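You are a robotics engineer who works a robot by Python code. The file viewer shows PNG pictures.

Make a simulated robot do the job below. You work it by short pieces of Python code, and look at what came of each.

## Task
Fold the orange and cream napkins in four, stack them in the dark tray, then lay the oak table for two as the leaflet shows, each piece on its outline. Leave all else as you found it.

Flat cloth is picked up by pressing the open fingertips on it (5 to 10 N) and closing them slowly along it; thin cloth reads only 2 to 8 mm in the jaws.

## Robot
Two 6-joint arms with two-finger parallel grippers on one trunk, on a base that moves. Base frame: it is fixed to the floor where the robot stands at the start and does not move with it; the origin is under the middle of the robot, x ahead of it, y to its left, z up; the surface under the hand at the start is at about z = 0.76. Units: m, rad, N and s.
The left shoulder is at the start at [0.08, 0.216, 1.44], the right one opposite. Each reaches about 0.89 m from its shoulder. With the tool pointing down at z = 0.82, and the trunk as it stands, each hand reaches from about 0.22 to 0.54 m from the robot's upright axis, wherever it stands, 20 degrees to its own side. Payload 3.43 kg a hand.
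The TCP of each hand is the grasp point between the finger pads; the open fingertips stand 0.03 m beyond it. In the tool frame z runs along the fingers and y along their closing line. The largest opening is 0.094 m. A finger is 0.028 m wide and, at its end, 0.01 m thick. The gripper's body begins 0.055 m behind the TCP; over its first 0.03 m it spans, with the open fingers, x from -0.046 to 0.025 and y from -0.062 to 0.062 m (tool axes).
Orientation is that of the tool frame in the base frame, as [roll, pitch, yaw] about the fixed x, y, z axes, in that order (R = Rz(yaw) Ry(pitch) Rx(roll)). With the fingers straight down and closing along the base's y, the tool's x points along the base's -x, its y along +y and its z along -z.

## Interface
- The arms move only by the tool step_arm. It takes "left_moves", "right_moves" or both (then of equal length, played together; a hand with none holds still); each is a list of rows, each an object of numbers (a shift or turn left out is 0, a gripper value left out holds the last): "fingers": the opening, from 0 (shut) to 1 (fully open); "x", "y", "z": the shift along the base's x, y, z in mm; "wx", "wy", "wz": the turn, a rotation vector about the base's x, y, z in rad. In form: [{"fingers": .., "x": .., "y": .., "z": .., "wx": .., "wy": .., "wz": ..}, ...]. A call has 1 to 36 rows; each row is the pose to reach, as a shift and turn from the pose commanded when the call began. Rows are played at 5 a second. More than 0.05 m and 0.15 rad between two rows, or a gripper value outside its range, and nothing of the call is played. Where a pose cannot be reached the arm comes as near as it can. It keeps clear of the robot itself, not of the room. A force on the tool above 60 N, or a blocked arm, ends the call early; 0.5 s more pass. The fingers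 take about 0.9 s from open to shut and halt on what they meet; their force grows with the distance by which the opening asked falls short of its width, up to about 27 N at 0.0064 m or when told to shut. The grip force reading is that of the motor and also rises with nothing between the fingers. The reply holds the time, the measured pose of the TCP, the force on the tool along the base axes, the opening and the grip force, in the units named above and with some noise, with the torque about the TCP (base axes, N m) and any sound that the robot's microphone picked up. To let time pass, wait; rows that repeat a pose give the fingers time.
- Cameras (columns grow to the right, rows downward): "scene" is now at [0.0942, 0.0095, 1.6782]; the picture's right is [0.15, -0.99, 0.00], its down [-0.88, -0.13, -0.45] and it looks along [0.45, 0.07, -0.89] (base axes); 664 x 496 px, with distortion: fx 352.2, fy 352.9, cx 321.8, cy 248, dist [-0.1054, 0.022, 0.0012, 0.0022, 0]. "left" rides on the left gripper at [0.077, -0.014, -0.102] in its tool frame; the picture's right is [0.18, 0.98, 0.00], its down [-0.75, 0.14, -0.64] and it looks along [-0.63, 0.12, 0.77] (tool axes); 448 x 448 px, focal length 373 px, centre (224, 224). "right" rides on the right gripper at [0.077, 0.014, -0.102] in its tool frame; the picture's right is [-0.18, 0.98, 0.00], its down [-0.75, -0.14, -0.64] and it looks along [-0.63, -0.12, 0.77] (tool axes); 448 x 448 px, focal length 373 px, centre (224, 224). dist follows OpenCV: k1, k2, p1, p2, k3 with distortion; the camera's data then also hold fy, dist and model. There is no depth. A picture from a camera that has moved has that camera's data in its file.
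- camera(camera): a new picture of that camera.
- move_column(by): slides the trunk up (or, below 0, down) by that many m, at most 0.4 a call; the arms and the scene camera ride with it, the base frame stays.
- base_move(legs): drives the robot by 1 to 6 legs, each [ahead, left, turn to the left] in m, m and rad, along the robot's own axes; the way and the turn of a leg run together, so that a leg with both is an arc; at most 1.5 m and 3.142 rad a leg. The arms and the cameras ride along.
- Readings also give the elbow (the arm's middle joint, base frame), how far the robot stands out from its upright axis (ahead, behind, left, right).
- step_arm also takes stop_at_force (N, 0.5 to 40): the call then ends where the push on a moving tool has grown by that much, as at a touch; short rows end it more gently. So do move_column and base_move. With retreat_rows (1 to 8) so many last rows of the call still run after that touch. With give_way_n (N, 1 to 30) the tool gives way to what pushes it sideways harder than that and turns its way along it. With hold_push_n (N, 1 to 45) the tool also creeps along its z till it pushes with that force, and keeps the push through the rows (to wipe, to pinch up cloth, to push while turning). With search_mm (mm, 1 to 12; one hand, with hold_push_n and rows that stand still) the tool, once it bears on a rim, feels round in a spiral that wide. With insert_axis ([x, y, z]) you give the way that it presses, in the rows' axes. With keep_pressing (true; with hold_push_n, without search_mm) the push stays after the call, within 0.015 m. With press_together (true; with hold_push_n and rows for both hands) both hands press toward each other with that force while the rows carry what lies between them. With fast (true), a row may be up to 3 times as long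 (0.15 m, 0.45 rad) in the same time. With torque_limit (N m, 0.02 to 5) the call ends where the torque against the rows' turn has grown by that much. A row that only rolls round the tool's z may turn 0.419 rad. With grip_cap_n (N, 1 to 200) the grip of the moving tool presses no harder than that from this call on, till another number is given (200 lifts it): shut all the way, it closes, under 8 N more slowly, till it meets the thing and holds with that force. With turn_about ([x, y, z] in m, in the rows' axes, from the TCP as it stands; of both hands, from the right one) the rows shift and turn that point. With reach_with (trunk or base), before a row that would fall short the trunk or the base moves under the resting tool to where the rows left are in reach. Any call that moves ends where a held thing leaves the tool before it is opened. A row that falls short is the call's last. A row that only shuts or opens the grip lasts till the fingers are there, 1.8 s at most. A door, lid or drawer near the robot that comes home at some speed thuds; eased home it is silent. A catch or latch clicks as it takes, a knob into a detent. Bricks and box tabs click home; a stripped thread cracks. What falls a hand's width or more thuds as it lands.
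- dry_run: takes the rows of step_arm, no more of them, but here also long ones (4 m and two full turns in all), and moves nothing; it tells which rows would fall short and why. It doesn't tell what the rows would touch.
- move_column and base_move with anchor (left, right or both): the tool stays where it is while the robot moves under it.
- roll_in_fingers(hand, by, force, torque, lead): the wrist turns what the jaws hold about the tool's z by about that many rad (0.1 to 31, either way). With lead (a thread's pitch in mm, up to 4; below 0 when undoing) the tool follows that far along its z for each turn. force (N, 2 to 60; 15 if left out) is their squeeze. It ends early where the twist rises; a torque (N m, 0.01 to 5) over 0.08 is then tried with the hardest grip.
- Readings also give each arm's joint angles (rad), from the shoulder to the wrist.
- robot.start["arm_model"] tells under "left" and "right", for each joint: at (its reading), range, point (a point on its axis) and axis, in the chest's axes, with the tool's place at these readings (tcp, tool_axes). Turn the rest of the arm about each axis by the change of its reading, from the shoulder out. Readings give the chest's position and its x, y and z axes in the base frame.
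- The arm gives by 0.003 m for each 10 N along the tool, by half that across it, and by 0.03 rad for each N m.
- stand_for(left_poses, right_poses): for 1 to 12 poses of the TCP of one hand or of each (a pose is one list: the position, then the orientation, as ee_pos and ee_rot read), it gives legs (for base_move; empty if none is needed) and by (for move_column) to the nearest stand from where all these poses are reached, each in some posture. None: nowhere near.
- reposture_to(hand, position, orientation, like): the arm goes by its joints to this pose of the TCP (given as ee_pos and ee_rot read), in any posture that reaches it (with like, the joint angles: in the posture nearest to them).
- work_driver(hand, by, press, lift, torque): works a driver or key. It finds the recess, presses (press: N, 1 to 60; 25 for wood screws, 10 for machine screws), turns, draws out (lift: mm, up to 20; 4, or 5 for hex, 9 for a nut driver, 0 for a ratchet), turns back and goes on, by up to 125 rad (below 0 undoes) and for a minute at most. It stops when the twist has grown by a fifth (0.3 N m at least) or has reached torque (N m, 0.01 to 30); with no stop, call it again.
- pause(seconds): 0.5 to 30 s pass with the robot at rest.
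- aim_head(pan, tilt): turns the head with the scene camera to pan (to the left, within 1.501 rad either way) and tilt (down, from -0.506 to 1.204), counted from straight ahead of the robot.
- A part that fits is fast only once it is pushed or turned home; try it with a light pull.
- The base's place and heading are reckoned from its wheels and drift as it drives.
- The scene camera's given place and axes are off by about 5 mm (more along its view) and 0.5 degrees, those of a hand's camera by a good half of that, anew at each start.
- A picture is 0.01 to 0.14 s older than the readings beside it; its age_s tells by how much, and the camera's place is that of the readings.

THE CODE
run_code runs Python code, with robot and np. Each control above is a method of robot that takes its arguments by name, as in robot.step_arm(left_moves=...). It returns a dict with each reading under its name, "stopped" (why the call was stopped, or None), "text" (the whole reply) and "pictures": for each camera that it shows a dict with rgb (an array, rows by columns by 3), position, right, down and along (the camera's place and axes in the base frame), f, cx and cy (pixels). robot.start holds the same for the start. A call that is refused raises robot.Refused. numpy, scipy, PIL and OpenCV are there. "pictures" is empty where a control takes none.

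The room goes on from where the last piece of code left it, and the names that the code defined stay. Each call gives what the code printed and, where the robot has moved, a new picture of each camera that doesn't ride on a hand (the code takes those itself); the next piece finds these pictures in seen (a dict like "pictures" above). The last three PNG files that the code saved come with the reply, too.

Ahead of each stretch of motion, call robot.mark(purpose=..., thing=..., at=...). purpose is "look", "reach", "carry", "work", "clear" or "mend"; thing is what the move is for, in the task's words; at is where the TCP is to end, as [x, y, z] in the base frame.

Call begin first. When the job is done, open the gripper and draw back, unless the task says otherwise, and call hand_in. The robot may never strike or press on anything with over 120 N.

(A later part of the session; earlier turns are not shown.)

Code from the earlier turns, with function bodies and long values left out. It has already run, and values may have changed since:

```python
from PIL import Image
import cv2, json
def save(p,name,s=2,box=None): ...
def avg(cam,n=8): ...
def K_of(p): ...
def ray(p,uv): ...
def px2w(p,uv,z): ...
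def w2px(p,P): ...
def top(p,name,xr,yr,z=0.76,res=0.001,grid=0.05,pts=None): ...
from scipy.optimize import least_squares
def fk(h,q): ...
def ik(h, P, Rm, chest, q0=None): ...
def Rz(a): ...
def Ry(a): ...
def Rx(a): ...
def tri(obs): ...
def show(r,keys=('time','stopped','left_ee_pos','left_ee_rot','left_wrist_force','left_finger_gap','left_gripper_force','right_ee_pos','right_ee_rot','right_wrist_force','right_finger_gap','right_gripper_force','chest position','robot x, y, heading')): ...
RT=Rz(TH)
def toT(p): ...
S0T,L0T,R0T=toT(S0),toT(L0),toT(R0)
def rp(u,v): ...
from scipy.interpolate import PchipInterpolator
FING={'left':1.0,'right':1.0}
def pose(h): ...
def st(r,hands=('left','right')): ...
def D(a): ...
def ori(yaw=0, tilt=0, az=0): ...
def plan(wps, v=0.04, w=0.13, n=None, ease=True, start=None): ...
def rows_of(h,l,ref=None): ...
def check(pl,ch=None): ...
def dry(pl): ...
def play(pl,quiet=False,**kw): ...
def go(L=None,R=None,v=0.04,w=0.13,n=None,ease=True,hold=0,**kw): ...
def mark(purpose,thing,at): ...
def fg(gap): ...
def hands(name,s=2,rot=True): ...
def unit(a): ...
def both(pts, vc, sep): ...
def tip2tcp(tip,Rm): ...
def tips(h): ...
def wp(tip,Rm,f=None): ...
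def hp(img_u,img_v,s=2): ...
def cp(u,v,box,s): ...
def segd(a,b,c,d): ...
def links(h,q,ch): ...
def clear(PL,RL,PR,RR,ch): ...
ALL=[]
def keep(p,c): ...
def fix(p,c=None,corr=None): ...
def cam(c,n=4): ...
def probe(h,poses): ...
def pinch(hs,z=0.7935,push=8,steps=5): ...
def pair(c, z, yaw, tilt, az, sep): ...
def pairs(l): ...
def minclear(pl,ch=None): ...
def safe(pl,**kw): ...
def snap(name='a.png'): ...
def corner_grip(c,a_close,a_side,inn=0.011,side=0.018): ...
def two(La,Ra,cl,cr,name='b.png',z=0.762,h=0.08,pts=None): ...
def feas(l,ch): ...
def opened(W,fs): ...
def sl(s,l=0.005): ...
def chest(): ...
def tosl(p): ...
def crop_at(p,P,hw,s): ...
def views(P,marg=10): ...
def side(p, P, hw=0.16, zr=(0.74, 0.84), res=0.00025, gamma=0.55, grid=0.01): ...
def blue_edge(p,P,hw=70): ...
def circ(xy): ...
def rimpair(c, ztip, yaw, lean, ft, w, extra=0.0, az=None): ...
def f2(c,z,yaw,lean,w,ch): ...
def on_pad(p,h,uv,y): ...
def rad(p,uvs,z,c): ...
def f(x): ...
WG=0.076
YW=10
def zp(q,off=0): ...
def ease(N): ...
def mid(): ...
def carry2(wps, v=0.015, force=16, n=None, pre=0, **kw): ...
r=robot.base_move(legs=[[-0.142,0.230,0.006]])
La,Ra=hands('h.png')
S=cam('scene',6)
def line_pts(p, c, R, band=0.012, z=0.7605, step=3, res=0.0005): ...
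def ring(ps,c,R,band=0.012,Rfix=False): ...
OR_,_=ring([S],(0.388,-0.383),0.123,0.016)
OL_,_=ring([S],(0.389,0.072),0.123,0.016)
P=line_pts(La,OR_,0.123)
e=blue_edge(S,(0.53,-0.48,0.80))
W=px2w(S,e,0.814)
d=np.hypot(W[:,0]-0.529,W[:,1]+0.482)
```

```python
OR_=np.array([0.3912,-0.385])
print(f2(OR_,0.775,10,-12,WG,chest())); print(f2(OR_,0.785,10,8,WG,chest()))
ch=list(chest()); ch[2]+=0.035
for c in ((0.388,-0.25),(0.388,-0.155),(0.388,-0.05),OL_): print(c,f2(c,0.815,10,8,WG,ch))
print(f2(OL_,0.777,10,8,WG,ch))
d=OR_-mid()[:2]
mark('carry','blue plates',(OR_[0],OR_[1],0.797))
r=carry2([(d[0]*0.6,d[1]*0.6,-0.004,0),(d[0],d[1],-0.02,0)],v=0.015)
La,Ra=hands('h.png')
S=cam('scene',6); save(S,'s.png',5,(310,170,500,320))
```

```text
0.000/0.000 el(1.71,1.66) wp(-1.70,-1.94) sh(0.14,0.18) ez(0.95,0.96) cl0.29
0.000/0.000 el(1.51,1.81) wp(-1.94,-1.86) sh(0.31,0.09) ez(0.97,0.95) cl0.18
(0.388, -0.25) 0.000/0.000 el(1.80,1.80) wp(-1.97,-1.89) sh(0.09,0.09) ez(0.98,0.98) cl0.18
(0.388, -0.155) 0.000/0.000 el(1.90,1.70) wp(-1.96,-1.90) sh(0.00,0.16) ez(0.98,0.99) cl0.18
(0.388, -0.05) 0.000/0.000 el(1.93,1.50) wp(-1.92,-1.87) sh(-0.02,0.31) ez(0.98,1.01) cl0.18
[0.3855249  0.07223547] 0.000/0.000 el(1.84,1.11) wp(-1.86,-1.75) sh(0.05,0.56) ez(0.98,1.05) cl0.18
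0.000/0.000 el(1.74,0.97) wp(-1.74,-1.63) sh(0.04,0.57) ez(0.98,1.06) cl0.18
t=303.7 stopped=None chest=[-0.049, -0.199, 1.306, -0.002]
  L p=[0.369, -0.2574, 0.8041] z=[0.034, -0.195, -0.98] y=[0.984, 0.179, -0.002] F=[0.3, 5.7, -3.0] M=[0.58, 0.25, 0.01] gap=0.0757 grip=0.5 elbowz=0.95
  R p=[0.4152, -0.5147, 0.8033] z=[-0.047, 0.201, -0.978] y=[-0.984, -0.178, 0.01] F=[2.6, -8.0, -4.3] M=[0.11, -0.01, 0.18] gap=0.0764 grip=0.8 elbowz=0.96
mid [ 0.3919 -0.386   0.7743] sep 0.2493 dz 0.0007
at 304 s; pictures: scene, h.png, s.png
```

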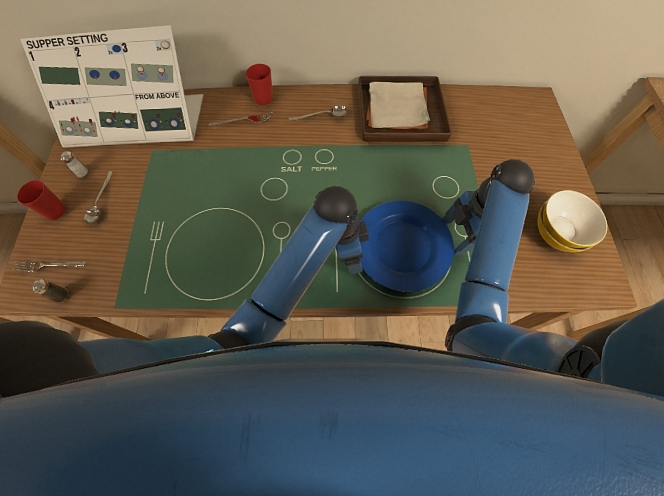

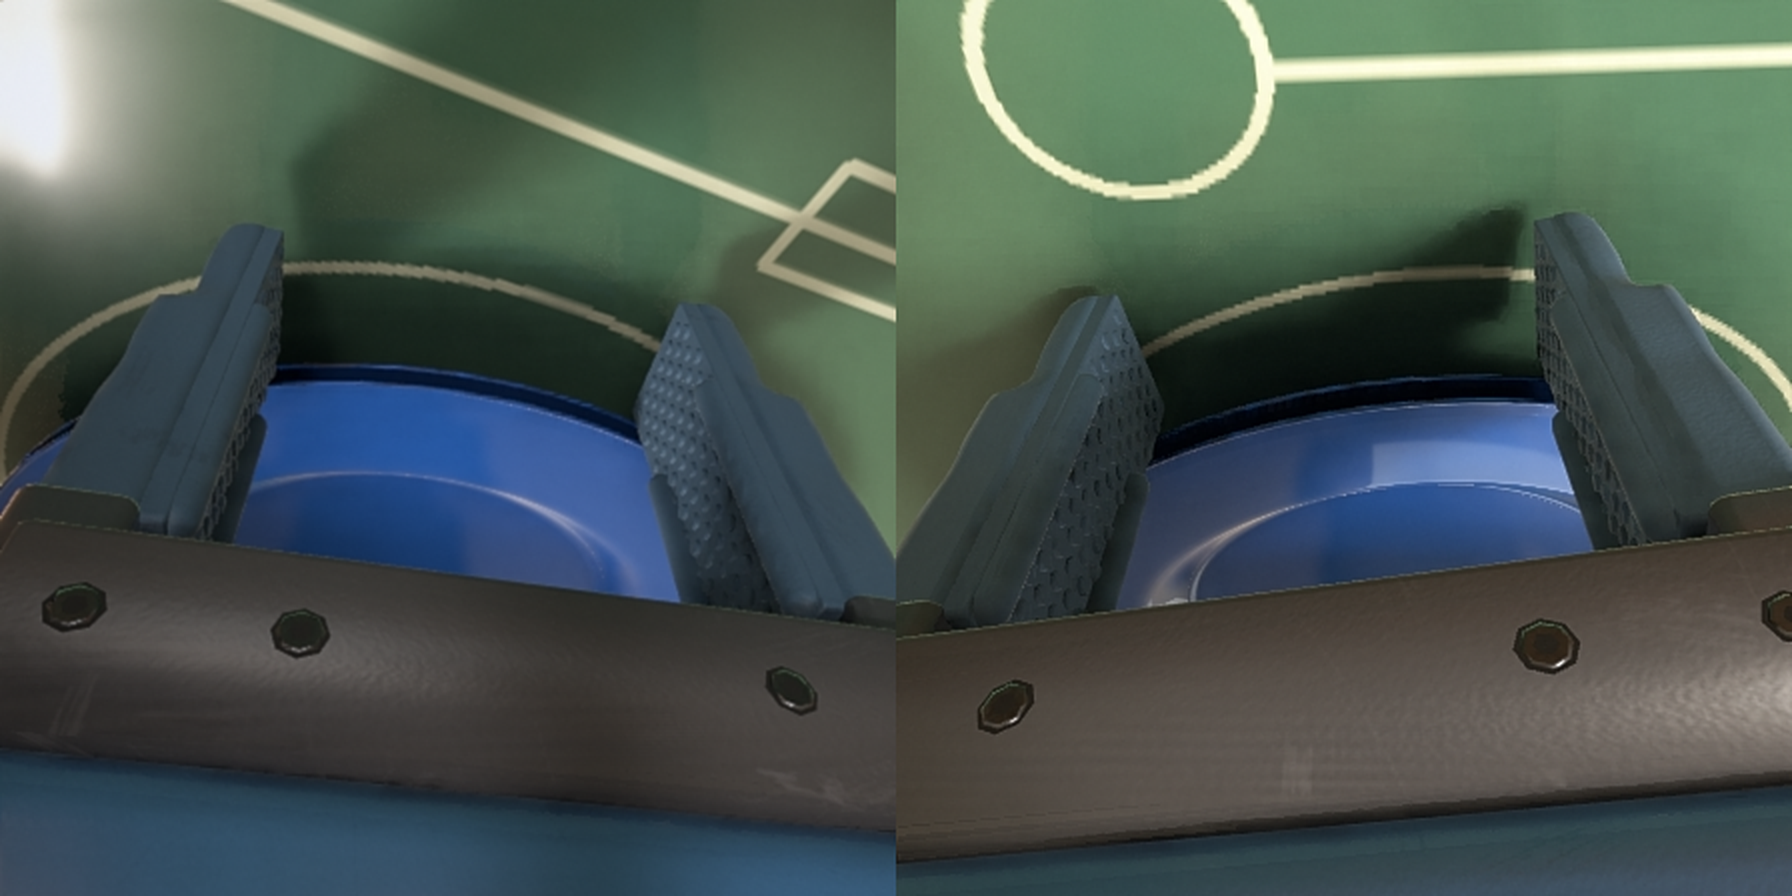

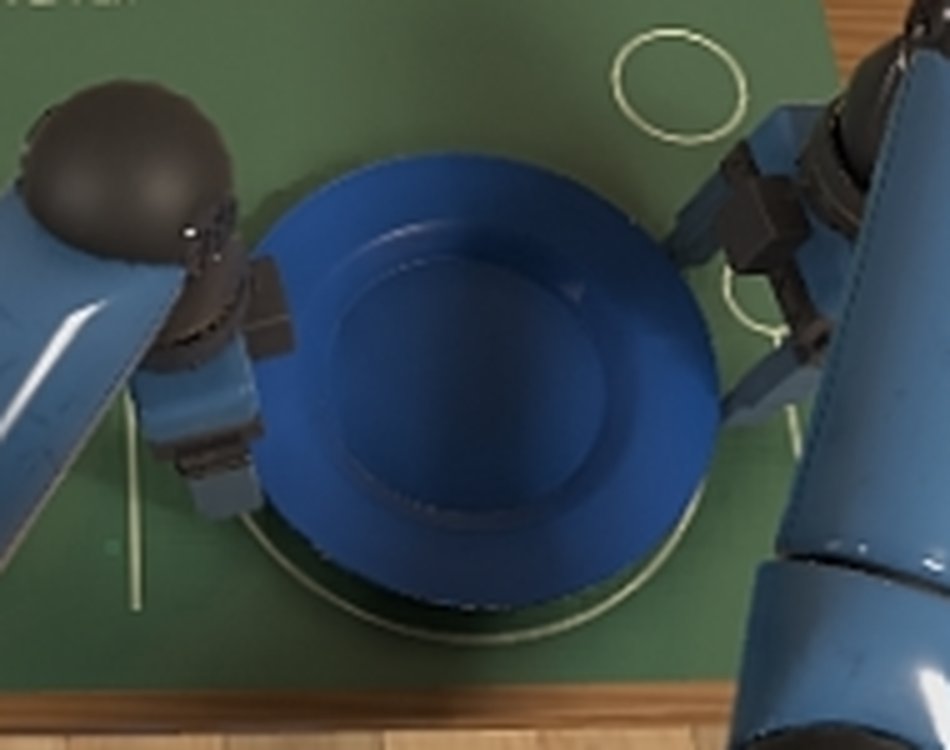

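```python
def rimfit(La,Ra,Lpts,Rpts,R_=0.1175,x0=None):
    s=least_squares(lambda x: np.r_[rad(La,[hp(*q) for q in Lpts],x[2],x[:2]),rad(Ra,[hp(*q) for q in Rpts],x[2],x[:2])]-R_,x0 or [*mid()[:2],0.785]); print('rim',np.round(s.x,4),np.round(np.abs(s.fun).max()*1000,1)); return s.x
rimfit(La,Ra,[(275,384),(350,380),(430,386),(500,398),(570,416),(635,442)],[(1152,466),(1230,438),(1310,417),(1400,403),(1480,400),(1550,403)])
ring([La,Ra],OR_,0.1225,0.008,Rfix=True); ring([La,Ra],OR_,0.1225,0.008)
OL_,_=ring([S],OL_,0.1225,0.012); ring([S],(0.57,-0.52),0.0345,0.012)
SB=S
save(S,'s.png',2)
```

```text
rim [ 0.3911 -0.3825  0.7894] 0.6
ring [ 0.388  -0.3864] R 0.1225 n 29 res 0.0007
ring [ 0.3904 -0.3847] R 0.1240 n 31 res 0.0002
ring [0.386  0.0727] R 0.1218 n 120 res 0.0003
ring [ 0.5734 -0.5231] R 0.0345 n 113 res 0.0002
at 304 s; pictures: s.png
```

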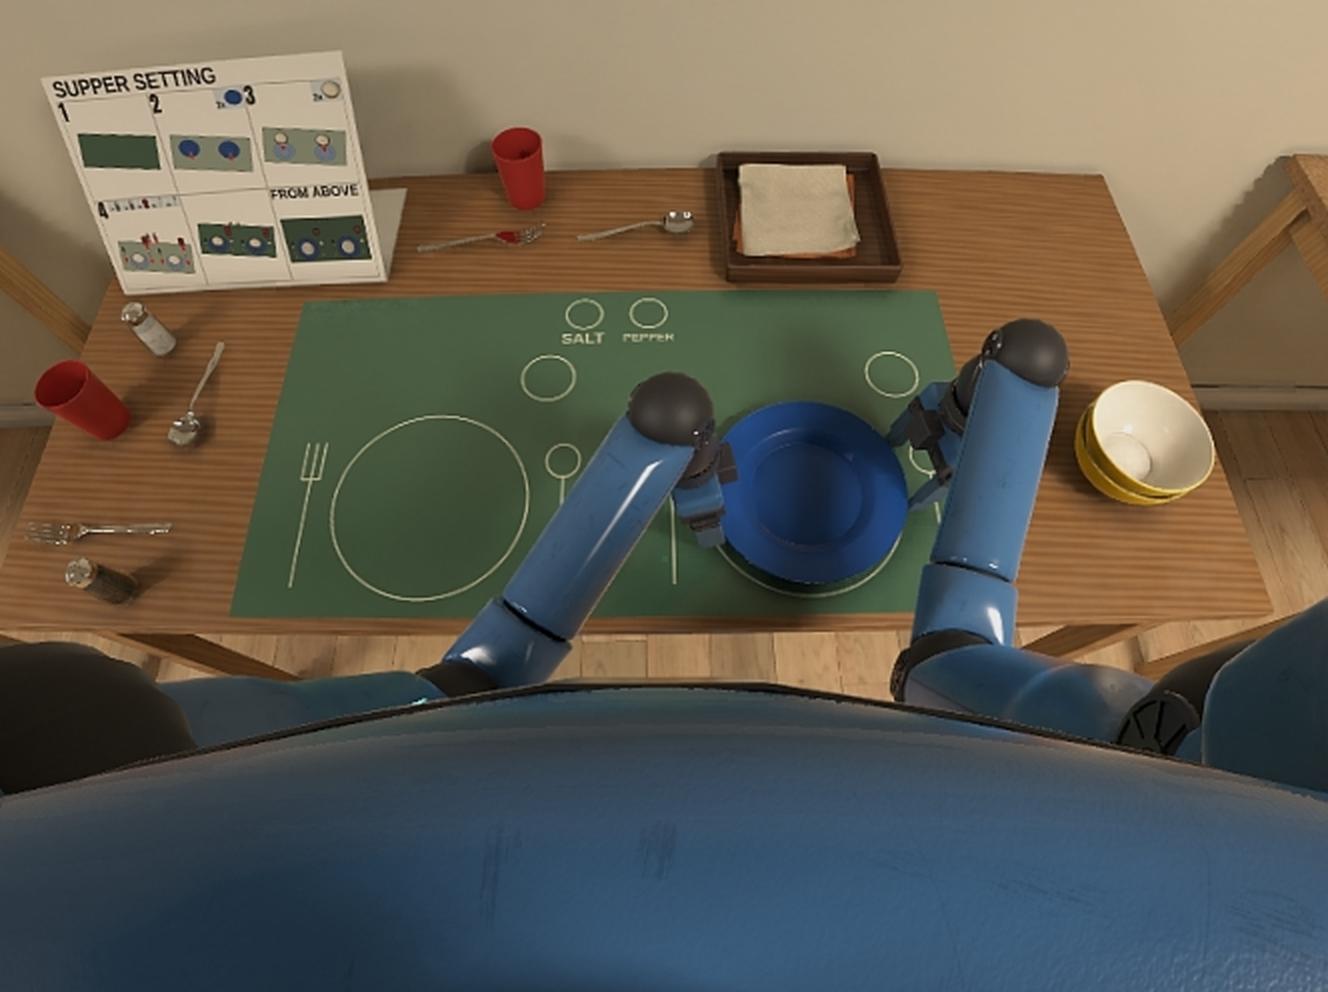

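```python
rows=[{'z':-1.7},{'z':-3.4},{'z':-5.0}]
r=robot.step_arm(left_moves=rows,right_moves=rows); st(r); print(mid())
PC=np.array([0.3913,-0.3838])
mark('reach','top blue plate',(PC[0],PC[1],0.812))
A=rimpair(PC,0.774,YW,-7,0,WG,extra=0.0055); B=rimpair(PC,0.7822,YW,6,0,WG,extra=0.005)
pl=plan({'left':[A[0],B[0]],'right':[A[1],B[1]]},v=0.006,w=0.08)
r=safe(pl); print(tips('left'),tips('right'))
La,Ra=hands('h.png')
```

```text
t=304.6 stopped=None chest=[-0.05, -0.2, 1.306, -0.002]
  L p=[0.3689, -0.2574, 0.8026] z=[0.036, -0.199, -0.979] y=[0.984, 0.176, 0.0] F=[-1.2, 6.4, 4.0] M=[0.32, 0.19, 0.12] gap=0.0756 grip=0.4 elbowz=0.95
  R p=[0.4143, -0.5147, 0.7999] z=[-0.042, 0.202, -0.978] y=[-0.984, -0.176, 0.005] F=[1.7, -8.4, -1.8] M=[-0.04, -0.19, 0.17] gap=0.0764 grip=0.9 elbowz=0.96
[ 0.39151194 -0.38601524  0.77188458]
t=305.9 stopped=None chest=[-0.05, -0.199, 1.306, -0.002]
  L p=[0.3697, -0.2611, 0.8115] z=[-0.013, 0.095, -0.995] y=[0.984, 0.176, 0.004] F=[0.7, 0.3, 1.2] M=[-0.1, -0.06, 0.03] gap=0.0755 grip=0.0 elbowz=0.97
  R p=[0.4129, -0.5074, 0.8119] z=[0.016, -0.1, -0.995] y=[-0.984, -0.178, 0.002] F=[2.2, -3.6, -2.3] M=[0.33, 0.33, 0.02] gap=0.0763 grip=0.1 elbowz=0.95
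[ 0.36927854 -0.25826024  0.78163833] [ 0.41335311 -0.51042911  0.78205292]
at 306 s; pictures: scene, h.png
```

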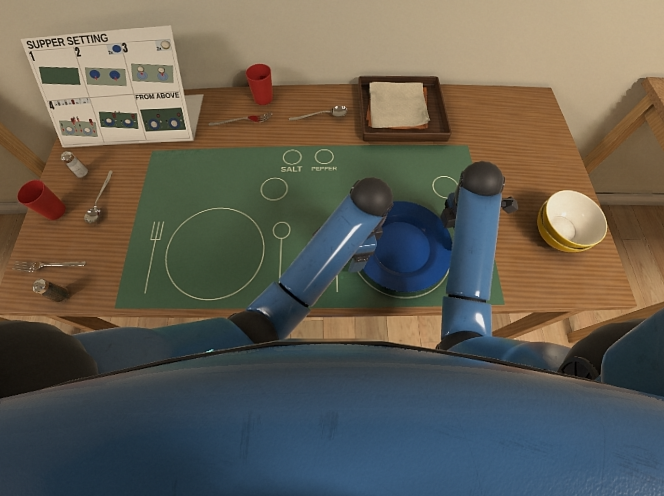

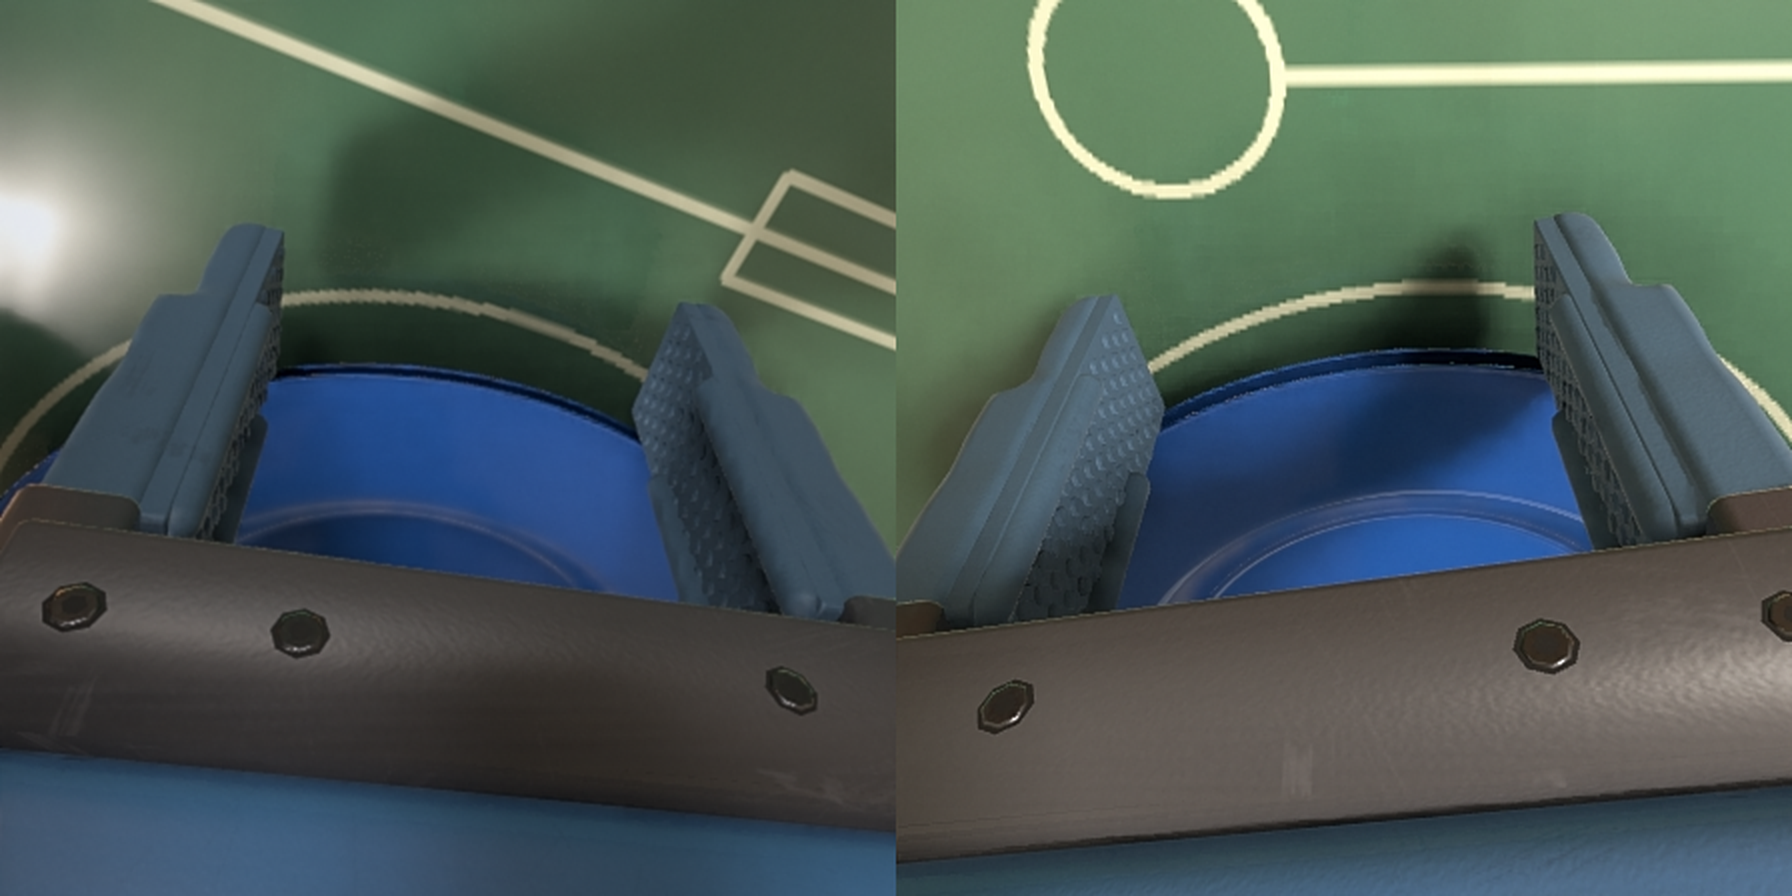

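```python
still=[{'x':0.0}]*9
r=robot.step_arm(left_moves=still,right_moves=still,hold_push_n=22,press_together=True); st(r)
print(tips('left'),tips('right'),np.linalg.norm(tips('left')-tips('right')))
La,Ra=cam('left',4),cam('right',4)
def zoom2(name,g=0.6): Image.fromarray(np.vstack([cv2.resize(((q['rgb'][150:260,110:360]/255.)**g*255).astype(np.uint8),None,fx=7,fy=7,interpolation=cv2.INTER_CUBIC) for q in (La,Ra)])).save(name)
zoom2('c9.png')
```

```text
t=307.9 stopped=None chest=[-0.05, -0.199, 1.306, -0.002]
  L p=[0.3697, -0.2625, 0.8112] z=[-0.021, 0.12, -0.993] y=[0.984, 0.176, 0.0] F=[-1.5, 20.8, 7.8] M=[0.31, 0.04, -0.09] gap=0.0754 grip=0.1 elbowz=0.97
  R p=[0.4131, -0.5054, 0.8129] z=[0.024, -0.119, -0.993] y=[-0.983, -0.182, -0.002] F=[4.6, -22.9, -1.6] M=[-0.14, 0.07, 0.26] gap=0.0767 grip=1.4 elbowz=0.95
[ 0.36911781 -0.25887221  0.78142299] [ 0.41377092 -0.50901274  0.78312302] 0.2541005283381641
at 308 s; pictures: scene, c9.png
```

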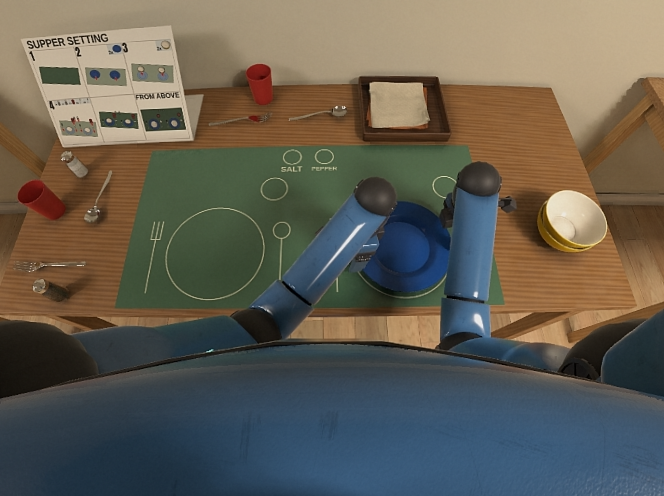

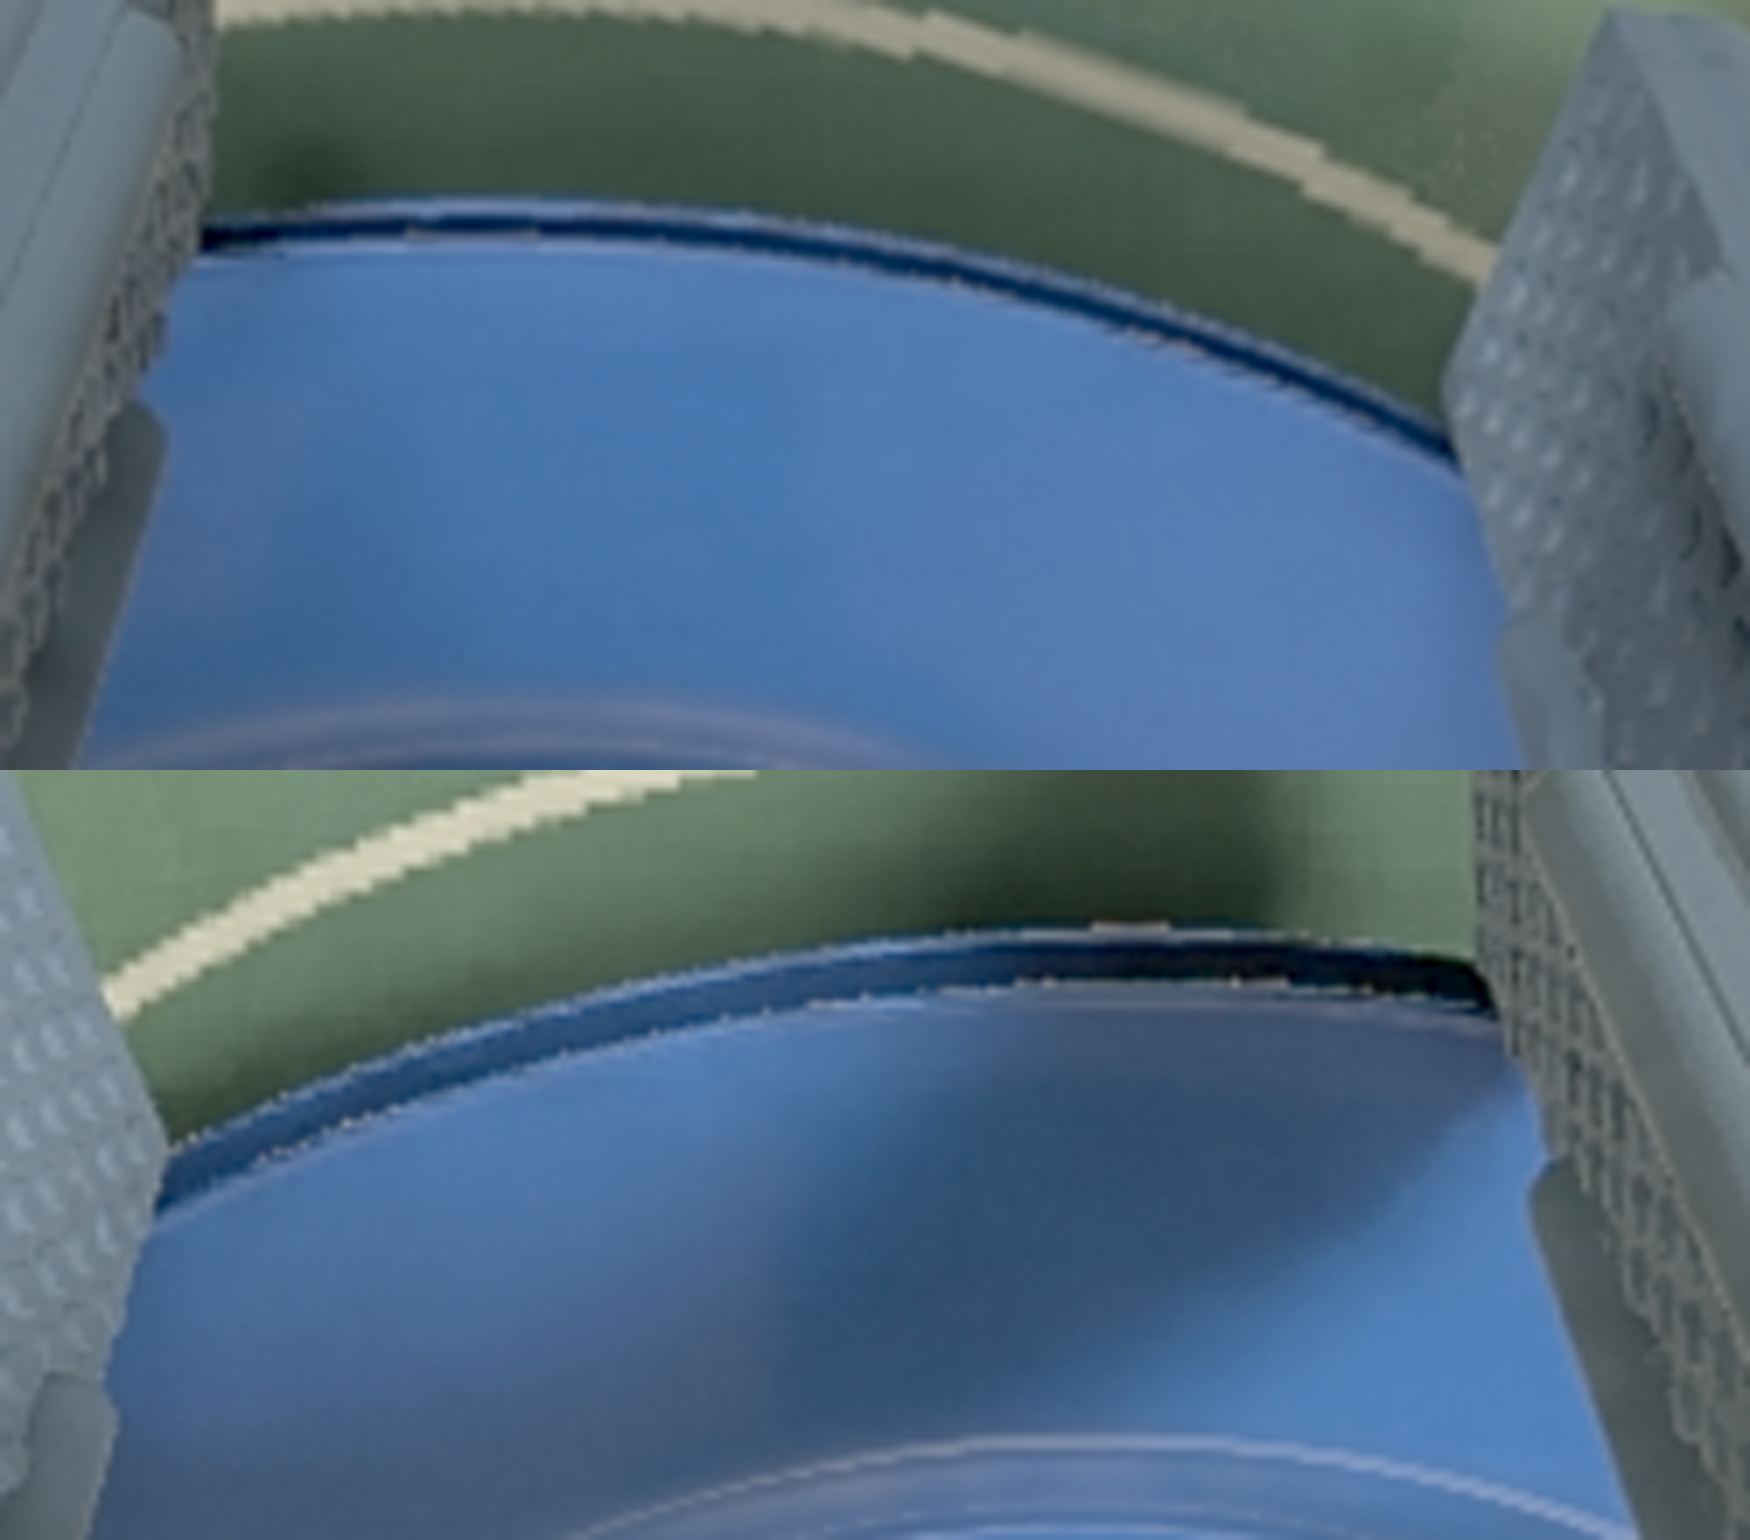

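```python
mark('carry','top blue plate',(OL_[0],OL_[1],0.806))
rows=[{'z':z} for z in (2.,5.,8.,11.)]
r=robot.step_arm(left_moves=rows,right_moves=rows); st(r); print(mid(),np.linalg.norm(tips('left')-tips('right')))
La,Ra=cam('left',4),cam('right',4); zoom2('c9.png')
```

```text
t=309.2 stopped=None chest=[-0.049, -0.199, 1.306, -0.002]
  L p=[0.3693, -0.2616, 0.8185] z=[-0.024, 0.124, -0.992] y=[0.984, 0.176, -0.002] F=[-3.4, 21.0, -1.6] M=[0.45, -0.12, -0.11] gap=0.0754 grip=0.2 elbowz=0.97
  R p=[0.4129, -0.5046, 0.8228] z=[0.02, -0.118, -0.993] y=[-0.983, -0.183, 0.002] F=[4.3, -20.2, -4.1] M=[-0.54, 0.22, 0.21] gap=0.0767 grip=1.4 elbowz=0.95
[ 0.39104964 -0.38300412  0.79087871] 0.2542117579295661
at 309 s; pictures: scene, c9.png
```

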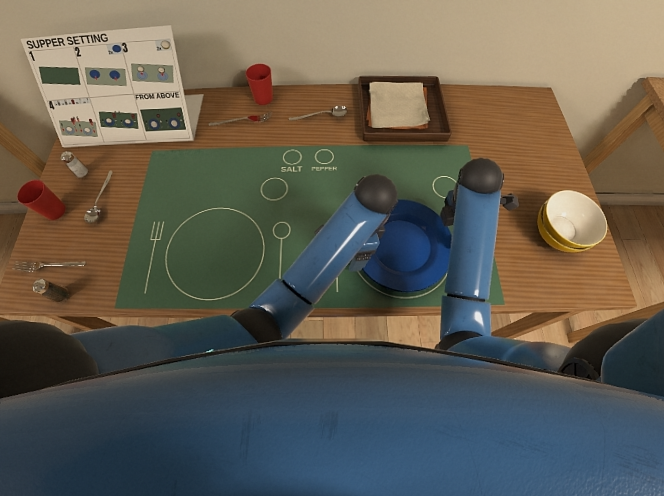

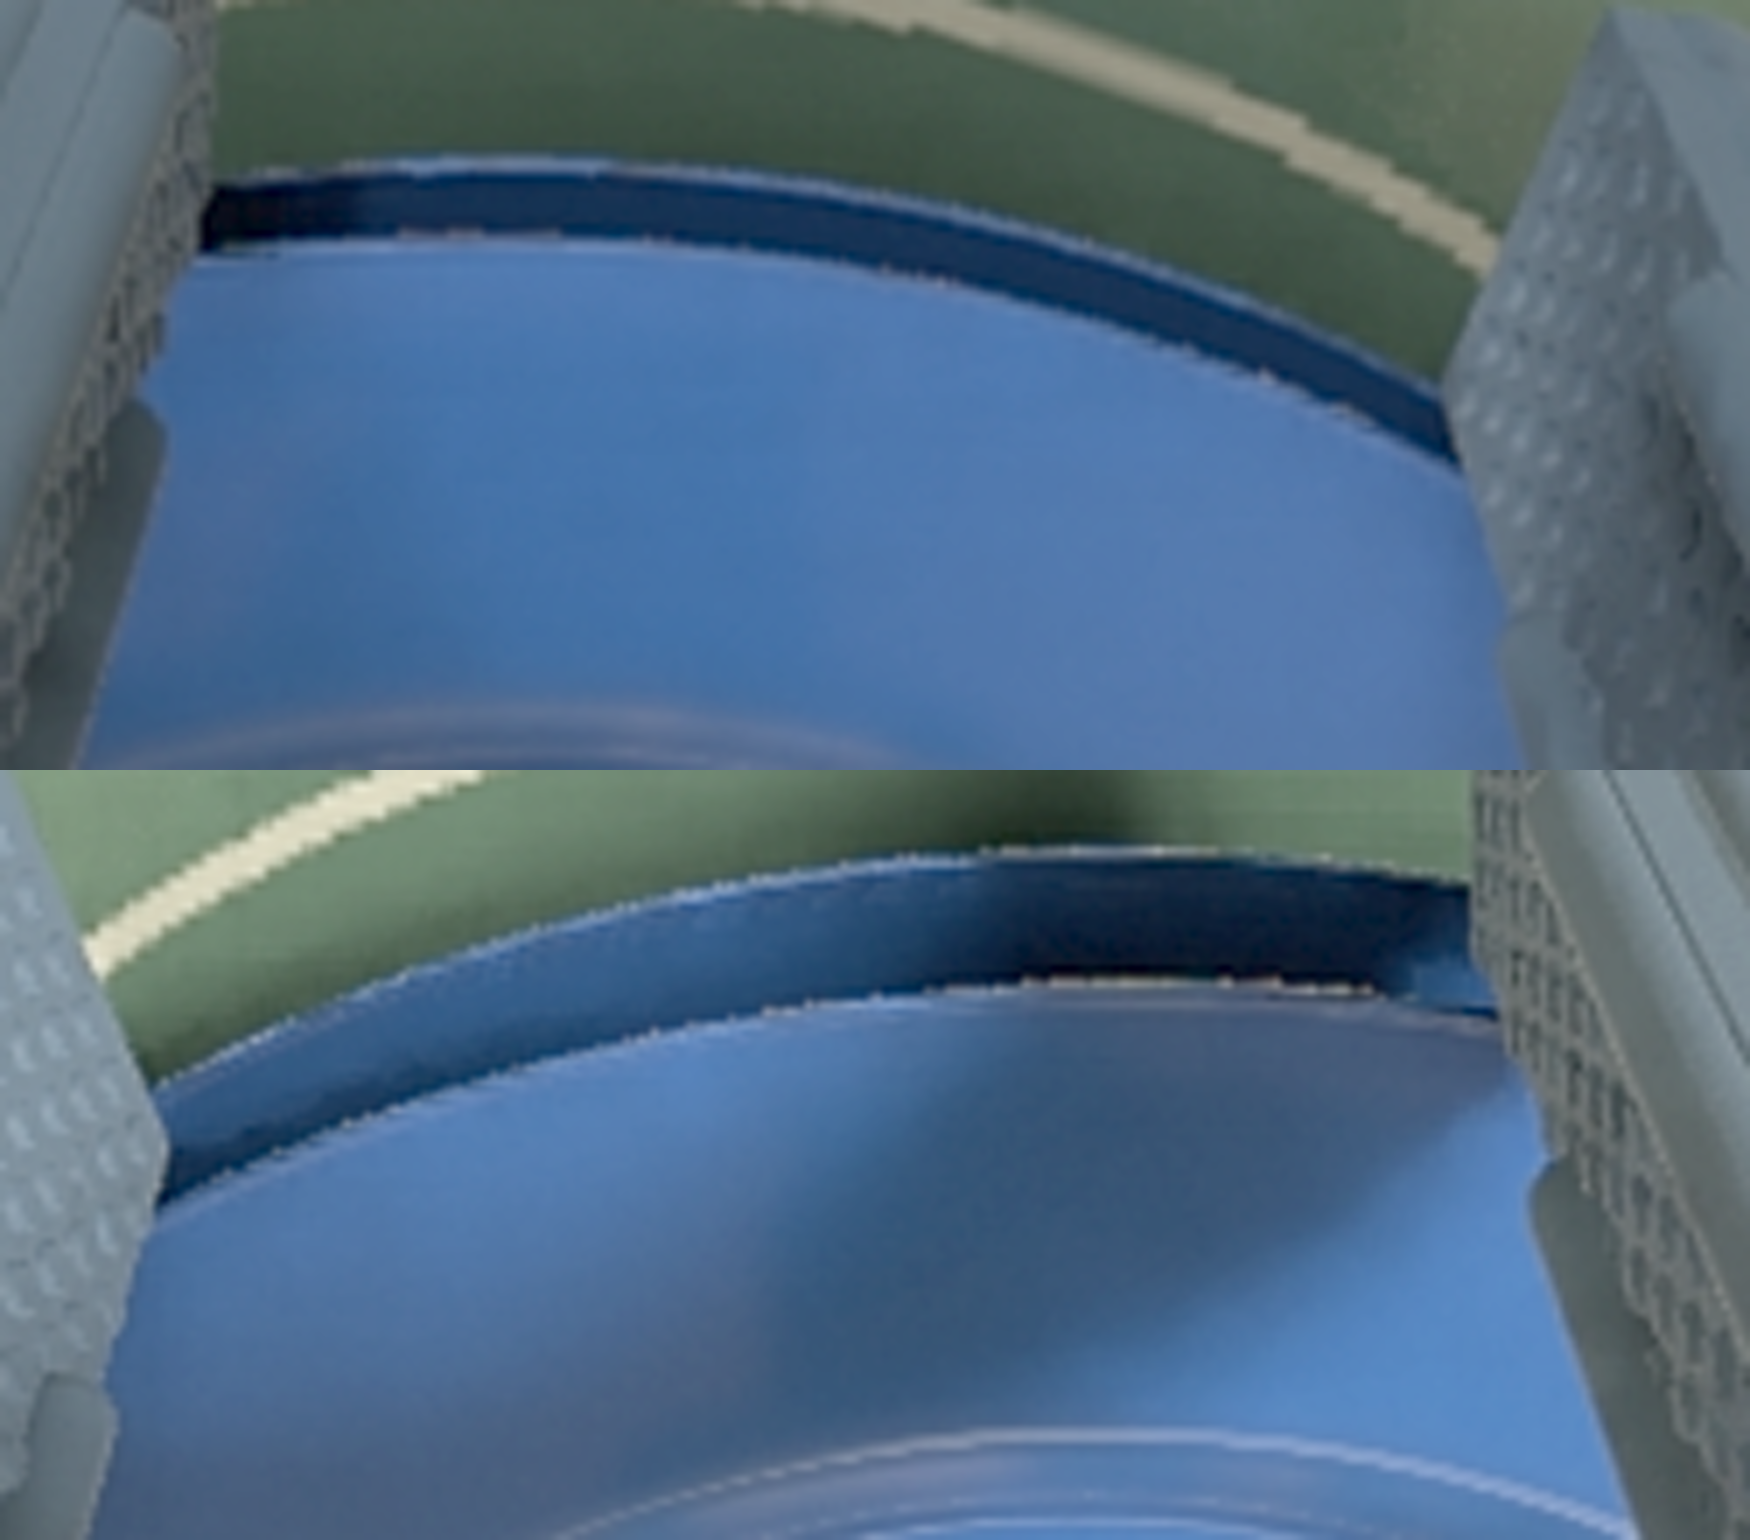

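```python
r=robot.move_column(by=0.032); st(r); print(mid())
m0=mid(); d=np.r_[OL_-m0[:2]]
Q=np.array([(0,0,0),(0.022,0.09,-0.006),(0.025,0.22,-0.014),(0.012,0.35,-0.026),(d[0],d[1],-0.036)])
T=np.r_[0,np.cumsum(np.linalg.norm(np.diff(Q,axis=0),axis=1))]; N=44
X=PchipInterpolator(T,Q)(ease(N)*T[-1])
def shiftrows(X,x0=np.zeros(3)): return [dict(zip('xyz',map(float,RT@(q-x0)*1000))) for q in X]
pl={h:[(pose(h)[0]+q,pose(h)[1],FING[h]) for q in X] for h in ('left','right')}; check(pl)
t=robot.dry_run(left_moves=shiftrows(X[::2]),right_moves=shiftrows(X[::2]))['text']; print(t)
if 'every row is in reach' in t:
    r=robot.step_arm(left_moves=shiftrows(X[:24]),right_moves=shiftrows(X[:24])); st(r); print(mid(),np.linalg.norm(tips('left')-tips('right')))
    fl_=RT.T@np.array(r['left_wrist_force']); fr_=RT.T@np.array(r['right_wrist_force'])
    if (fl_[1]-fr_[1])/2>14 and not r['stopped']:
        r=robot.step_arm(left_moves=shiftrows(X[24:],X[23]),right_moves=shiftrows(X[24:],X[23])); st(r); print(mid(),np.linalg.norm(tips('left')-tips('right')))
La,Ra=hands('h.png')
```

```text
t=310.2 stopped=None chest=[-0.049, -0.199, 1.338, -0.002]
  L p=[0.3697, -0.2614, 0.8503] z=[-0.026, 0.126, -0.992] y=[0.984, 0.177, -0.004] F=[-4.7, 21.6, -1.4] M=[0.15, -0.13, -0.13] gap=0.0754 grip=0.0 elbowz=1.00
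  R p=[0.413, -0.5043, 0.8544] z=[0.02, -0.118, -0.993] y=[-0.983, -0.183, 0.002] F=[4.5, -19.4, -2.6] M=[-0.6, 0.29, 0.23] gap=0.0767 grip=1.5 elbowz=0.98
[ 0.39128214 -0.38273814  0.82258262]
check left rows 44 worst 0.0000 bad [] min elbow z 0.98 max joint step 0.03 q_end [0.42, 0.05, 0.0, 1.76, -0.13, -1.78, -1.84]
check right rows 44 worst 0.0000 bad [] min elbow z 0.98 max joint step 0.04 q_end [-0.81, 0.55, 0.0, 1.05, -0.1, -1.67, -0.95]
every row is in reach
t=315.4 stopped=None chest=[-0.049, -0.198, 1.338, -0.002]
  L p=[0.3932, -0.0133, 0.8357] z=[-0.023, 0.12, -0.993] y=[0.985, 0.173, -0.002] F=[-4.9, 18.6, 0.4] M=[0.51, -0.41, -0.29] gap=0.0755 grip=0.0 elbowz=0.98
  R p=[0.4363, -0.2561, 0.837] z=[0.016, -0.123, -0.992] y=[-0.984, -0.179, 0.007] F=[6.1, -21.9, -2.7] M=[-0.15, 0.44, 0.18] gap=0.0767 grip=1.8 elbowz=1.00
[ 0.41465373 -0.13474276  0.80657701] 0.2538946129133439
t=319.9 stopped=None chest=[-0.049, -0.199, 1.338, -0.002]
  L p=[0.3647, 0.1919, 0.8177] z=[-0.017, 0.118, -0.993] y=[0.986, 0.169, 0.004] F=[-5.4, 16.8, 1.2] M=[0.52, -0.21, -0.46] gap=0.0756 grip=0.1 elbowz=0.98
  R p=[0.4071, -0.0507, 0.816] z=[0.014, -0.123, -0.992] y=[-0.984, -0.177, 0.009] F=[6.4, -18.1, -3.5] M=[-0.26, 0.29, 0.04] gap=0.0767 grip=1.2 elbowz=1.05
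[0.38582673 0.07051406 0.7870719 ] 0.2534803616039439
at 320 s; pictures: scene, h.png
```

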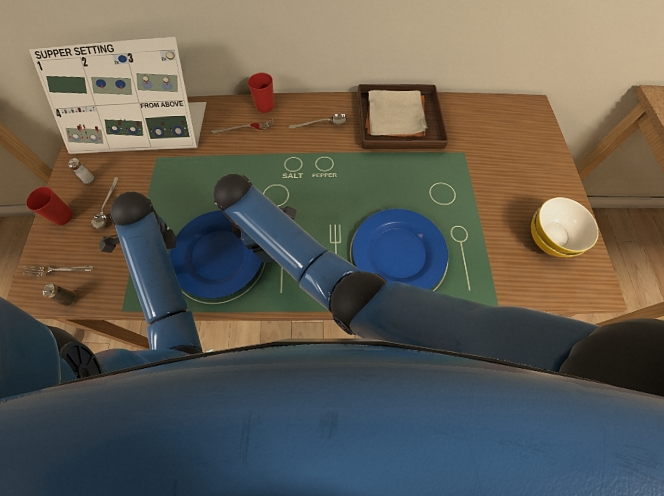

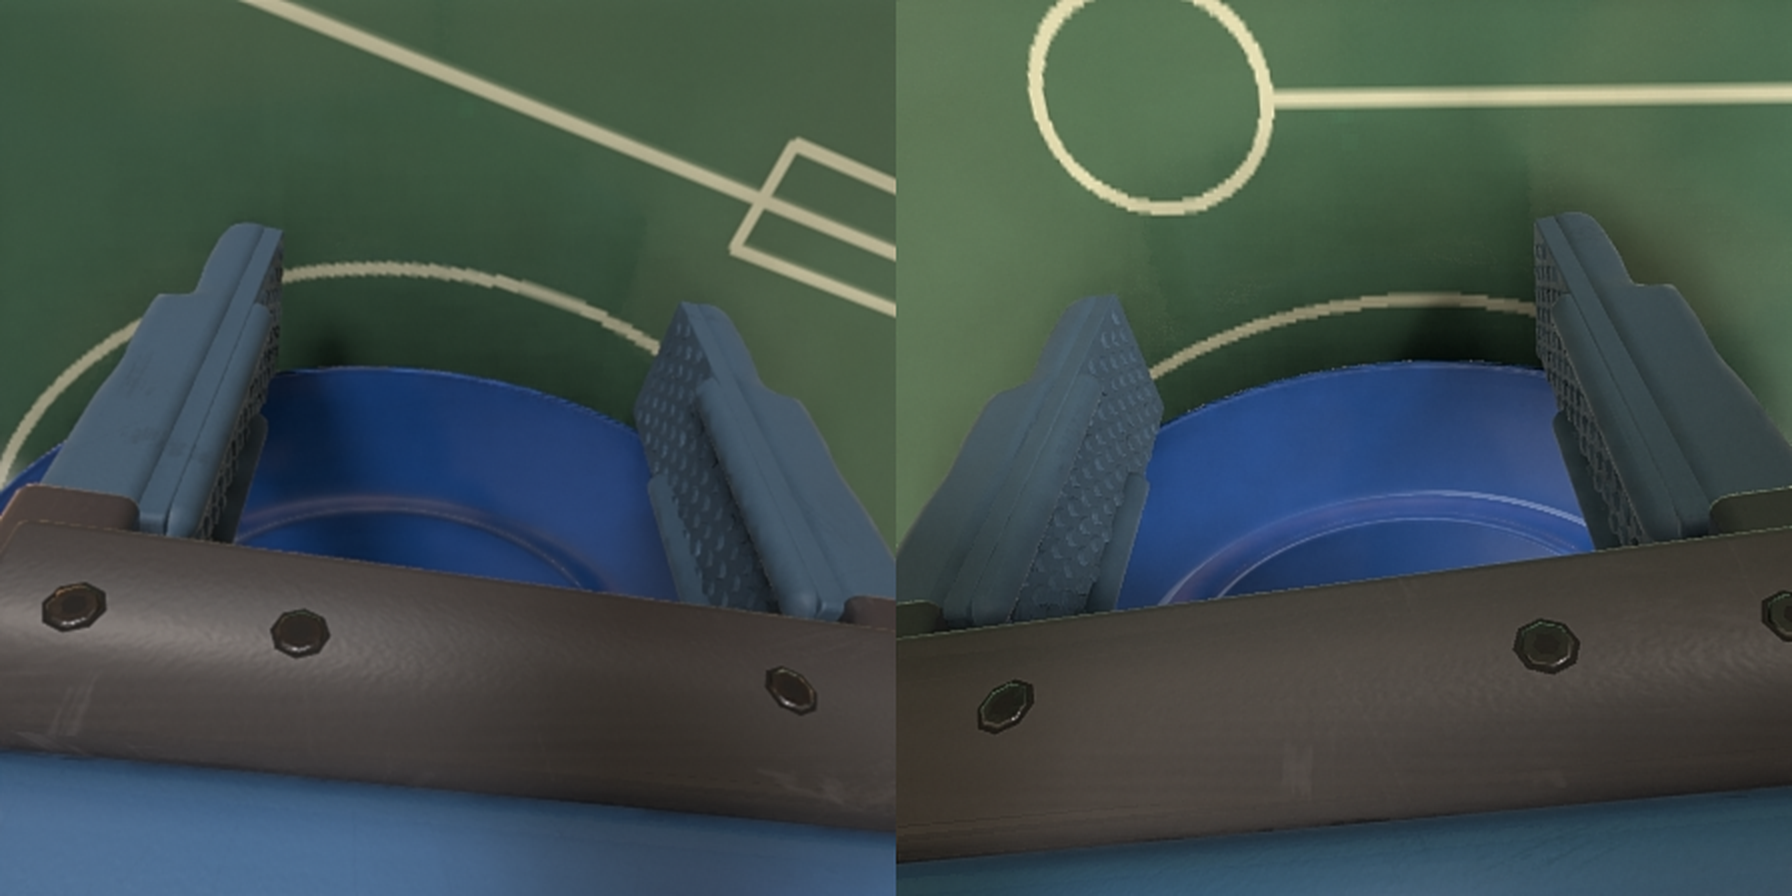

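```python
OLh,_=ring([La,Ra],OL_,0.1235,0.008)
S=cam('scene',8)
ims=[]
for p in (SB,ALL[123],ALL[76]):
    im,b=crop_at(p,(0.44,-0.80,0.81),50,8); ims.append(cv2.resize(im,(800,640))); print(b,np.round(p['position'],3))
im,b=crop_at(S0T,(0.44,-0.80,0.81),50,8); ims.append(cv2.resize(im,(800,640))); print(b)
Image.fromarray(np.vstack([np.hstack(ims[:2]),np.hstack(ims[2:])])).save('c10.png')
```

```text
ring [0.3864 0.0748] R 0.1236 n 30 res 0.0001
(517, 182, 617, 262) [ 0.043 -0.192  1.543]
(424, 244, 524, 324) [ 0.182 -0.432  1.603]
(424, 244, 524, 324) [ 0.182 -0.431  1.605]
(531, 213, 631, 293)
at 320 s; pictures: c10.png
```

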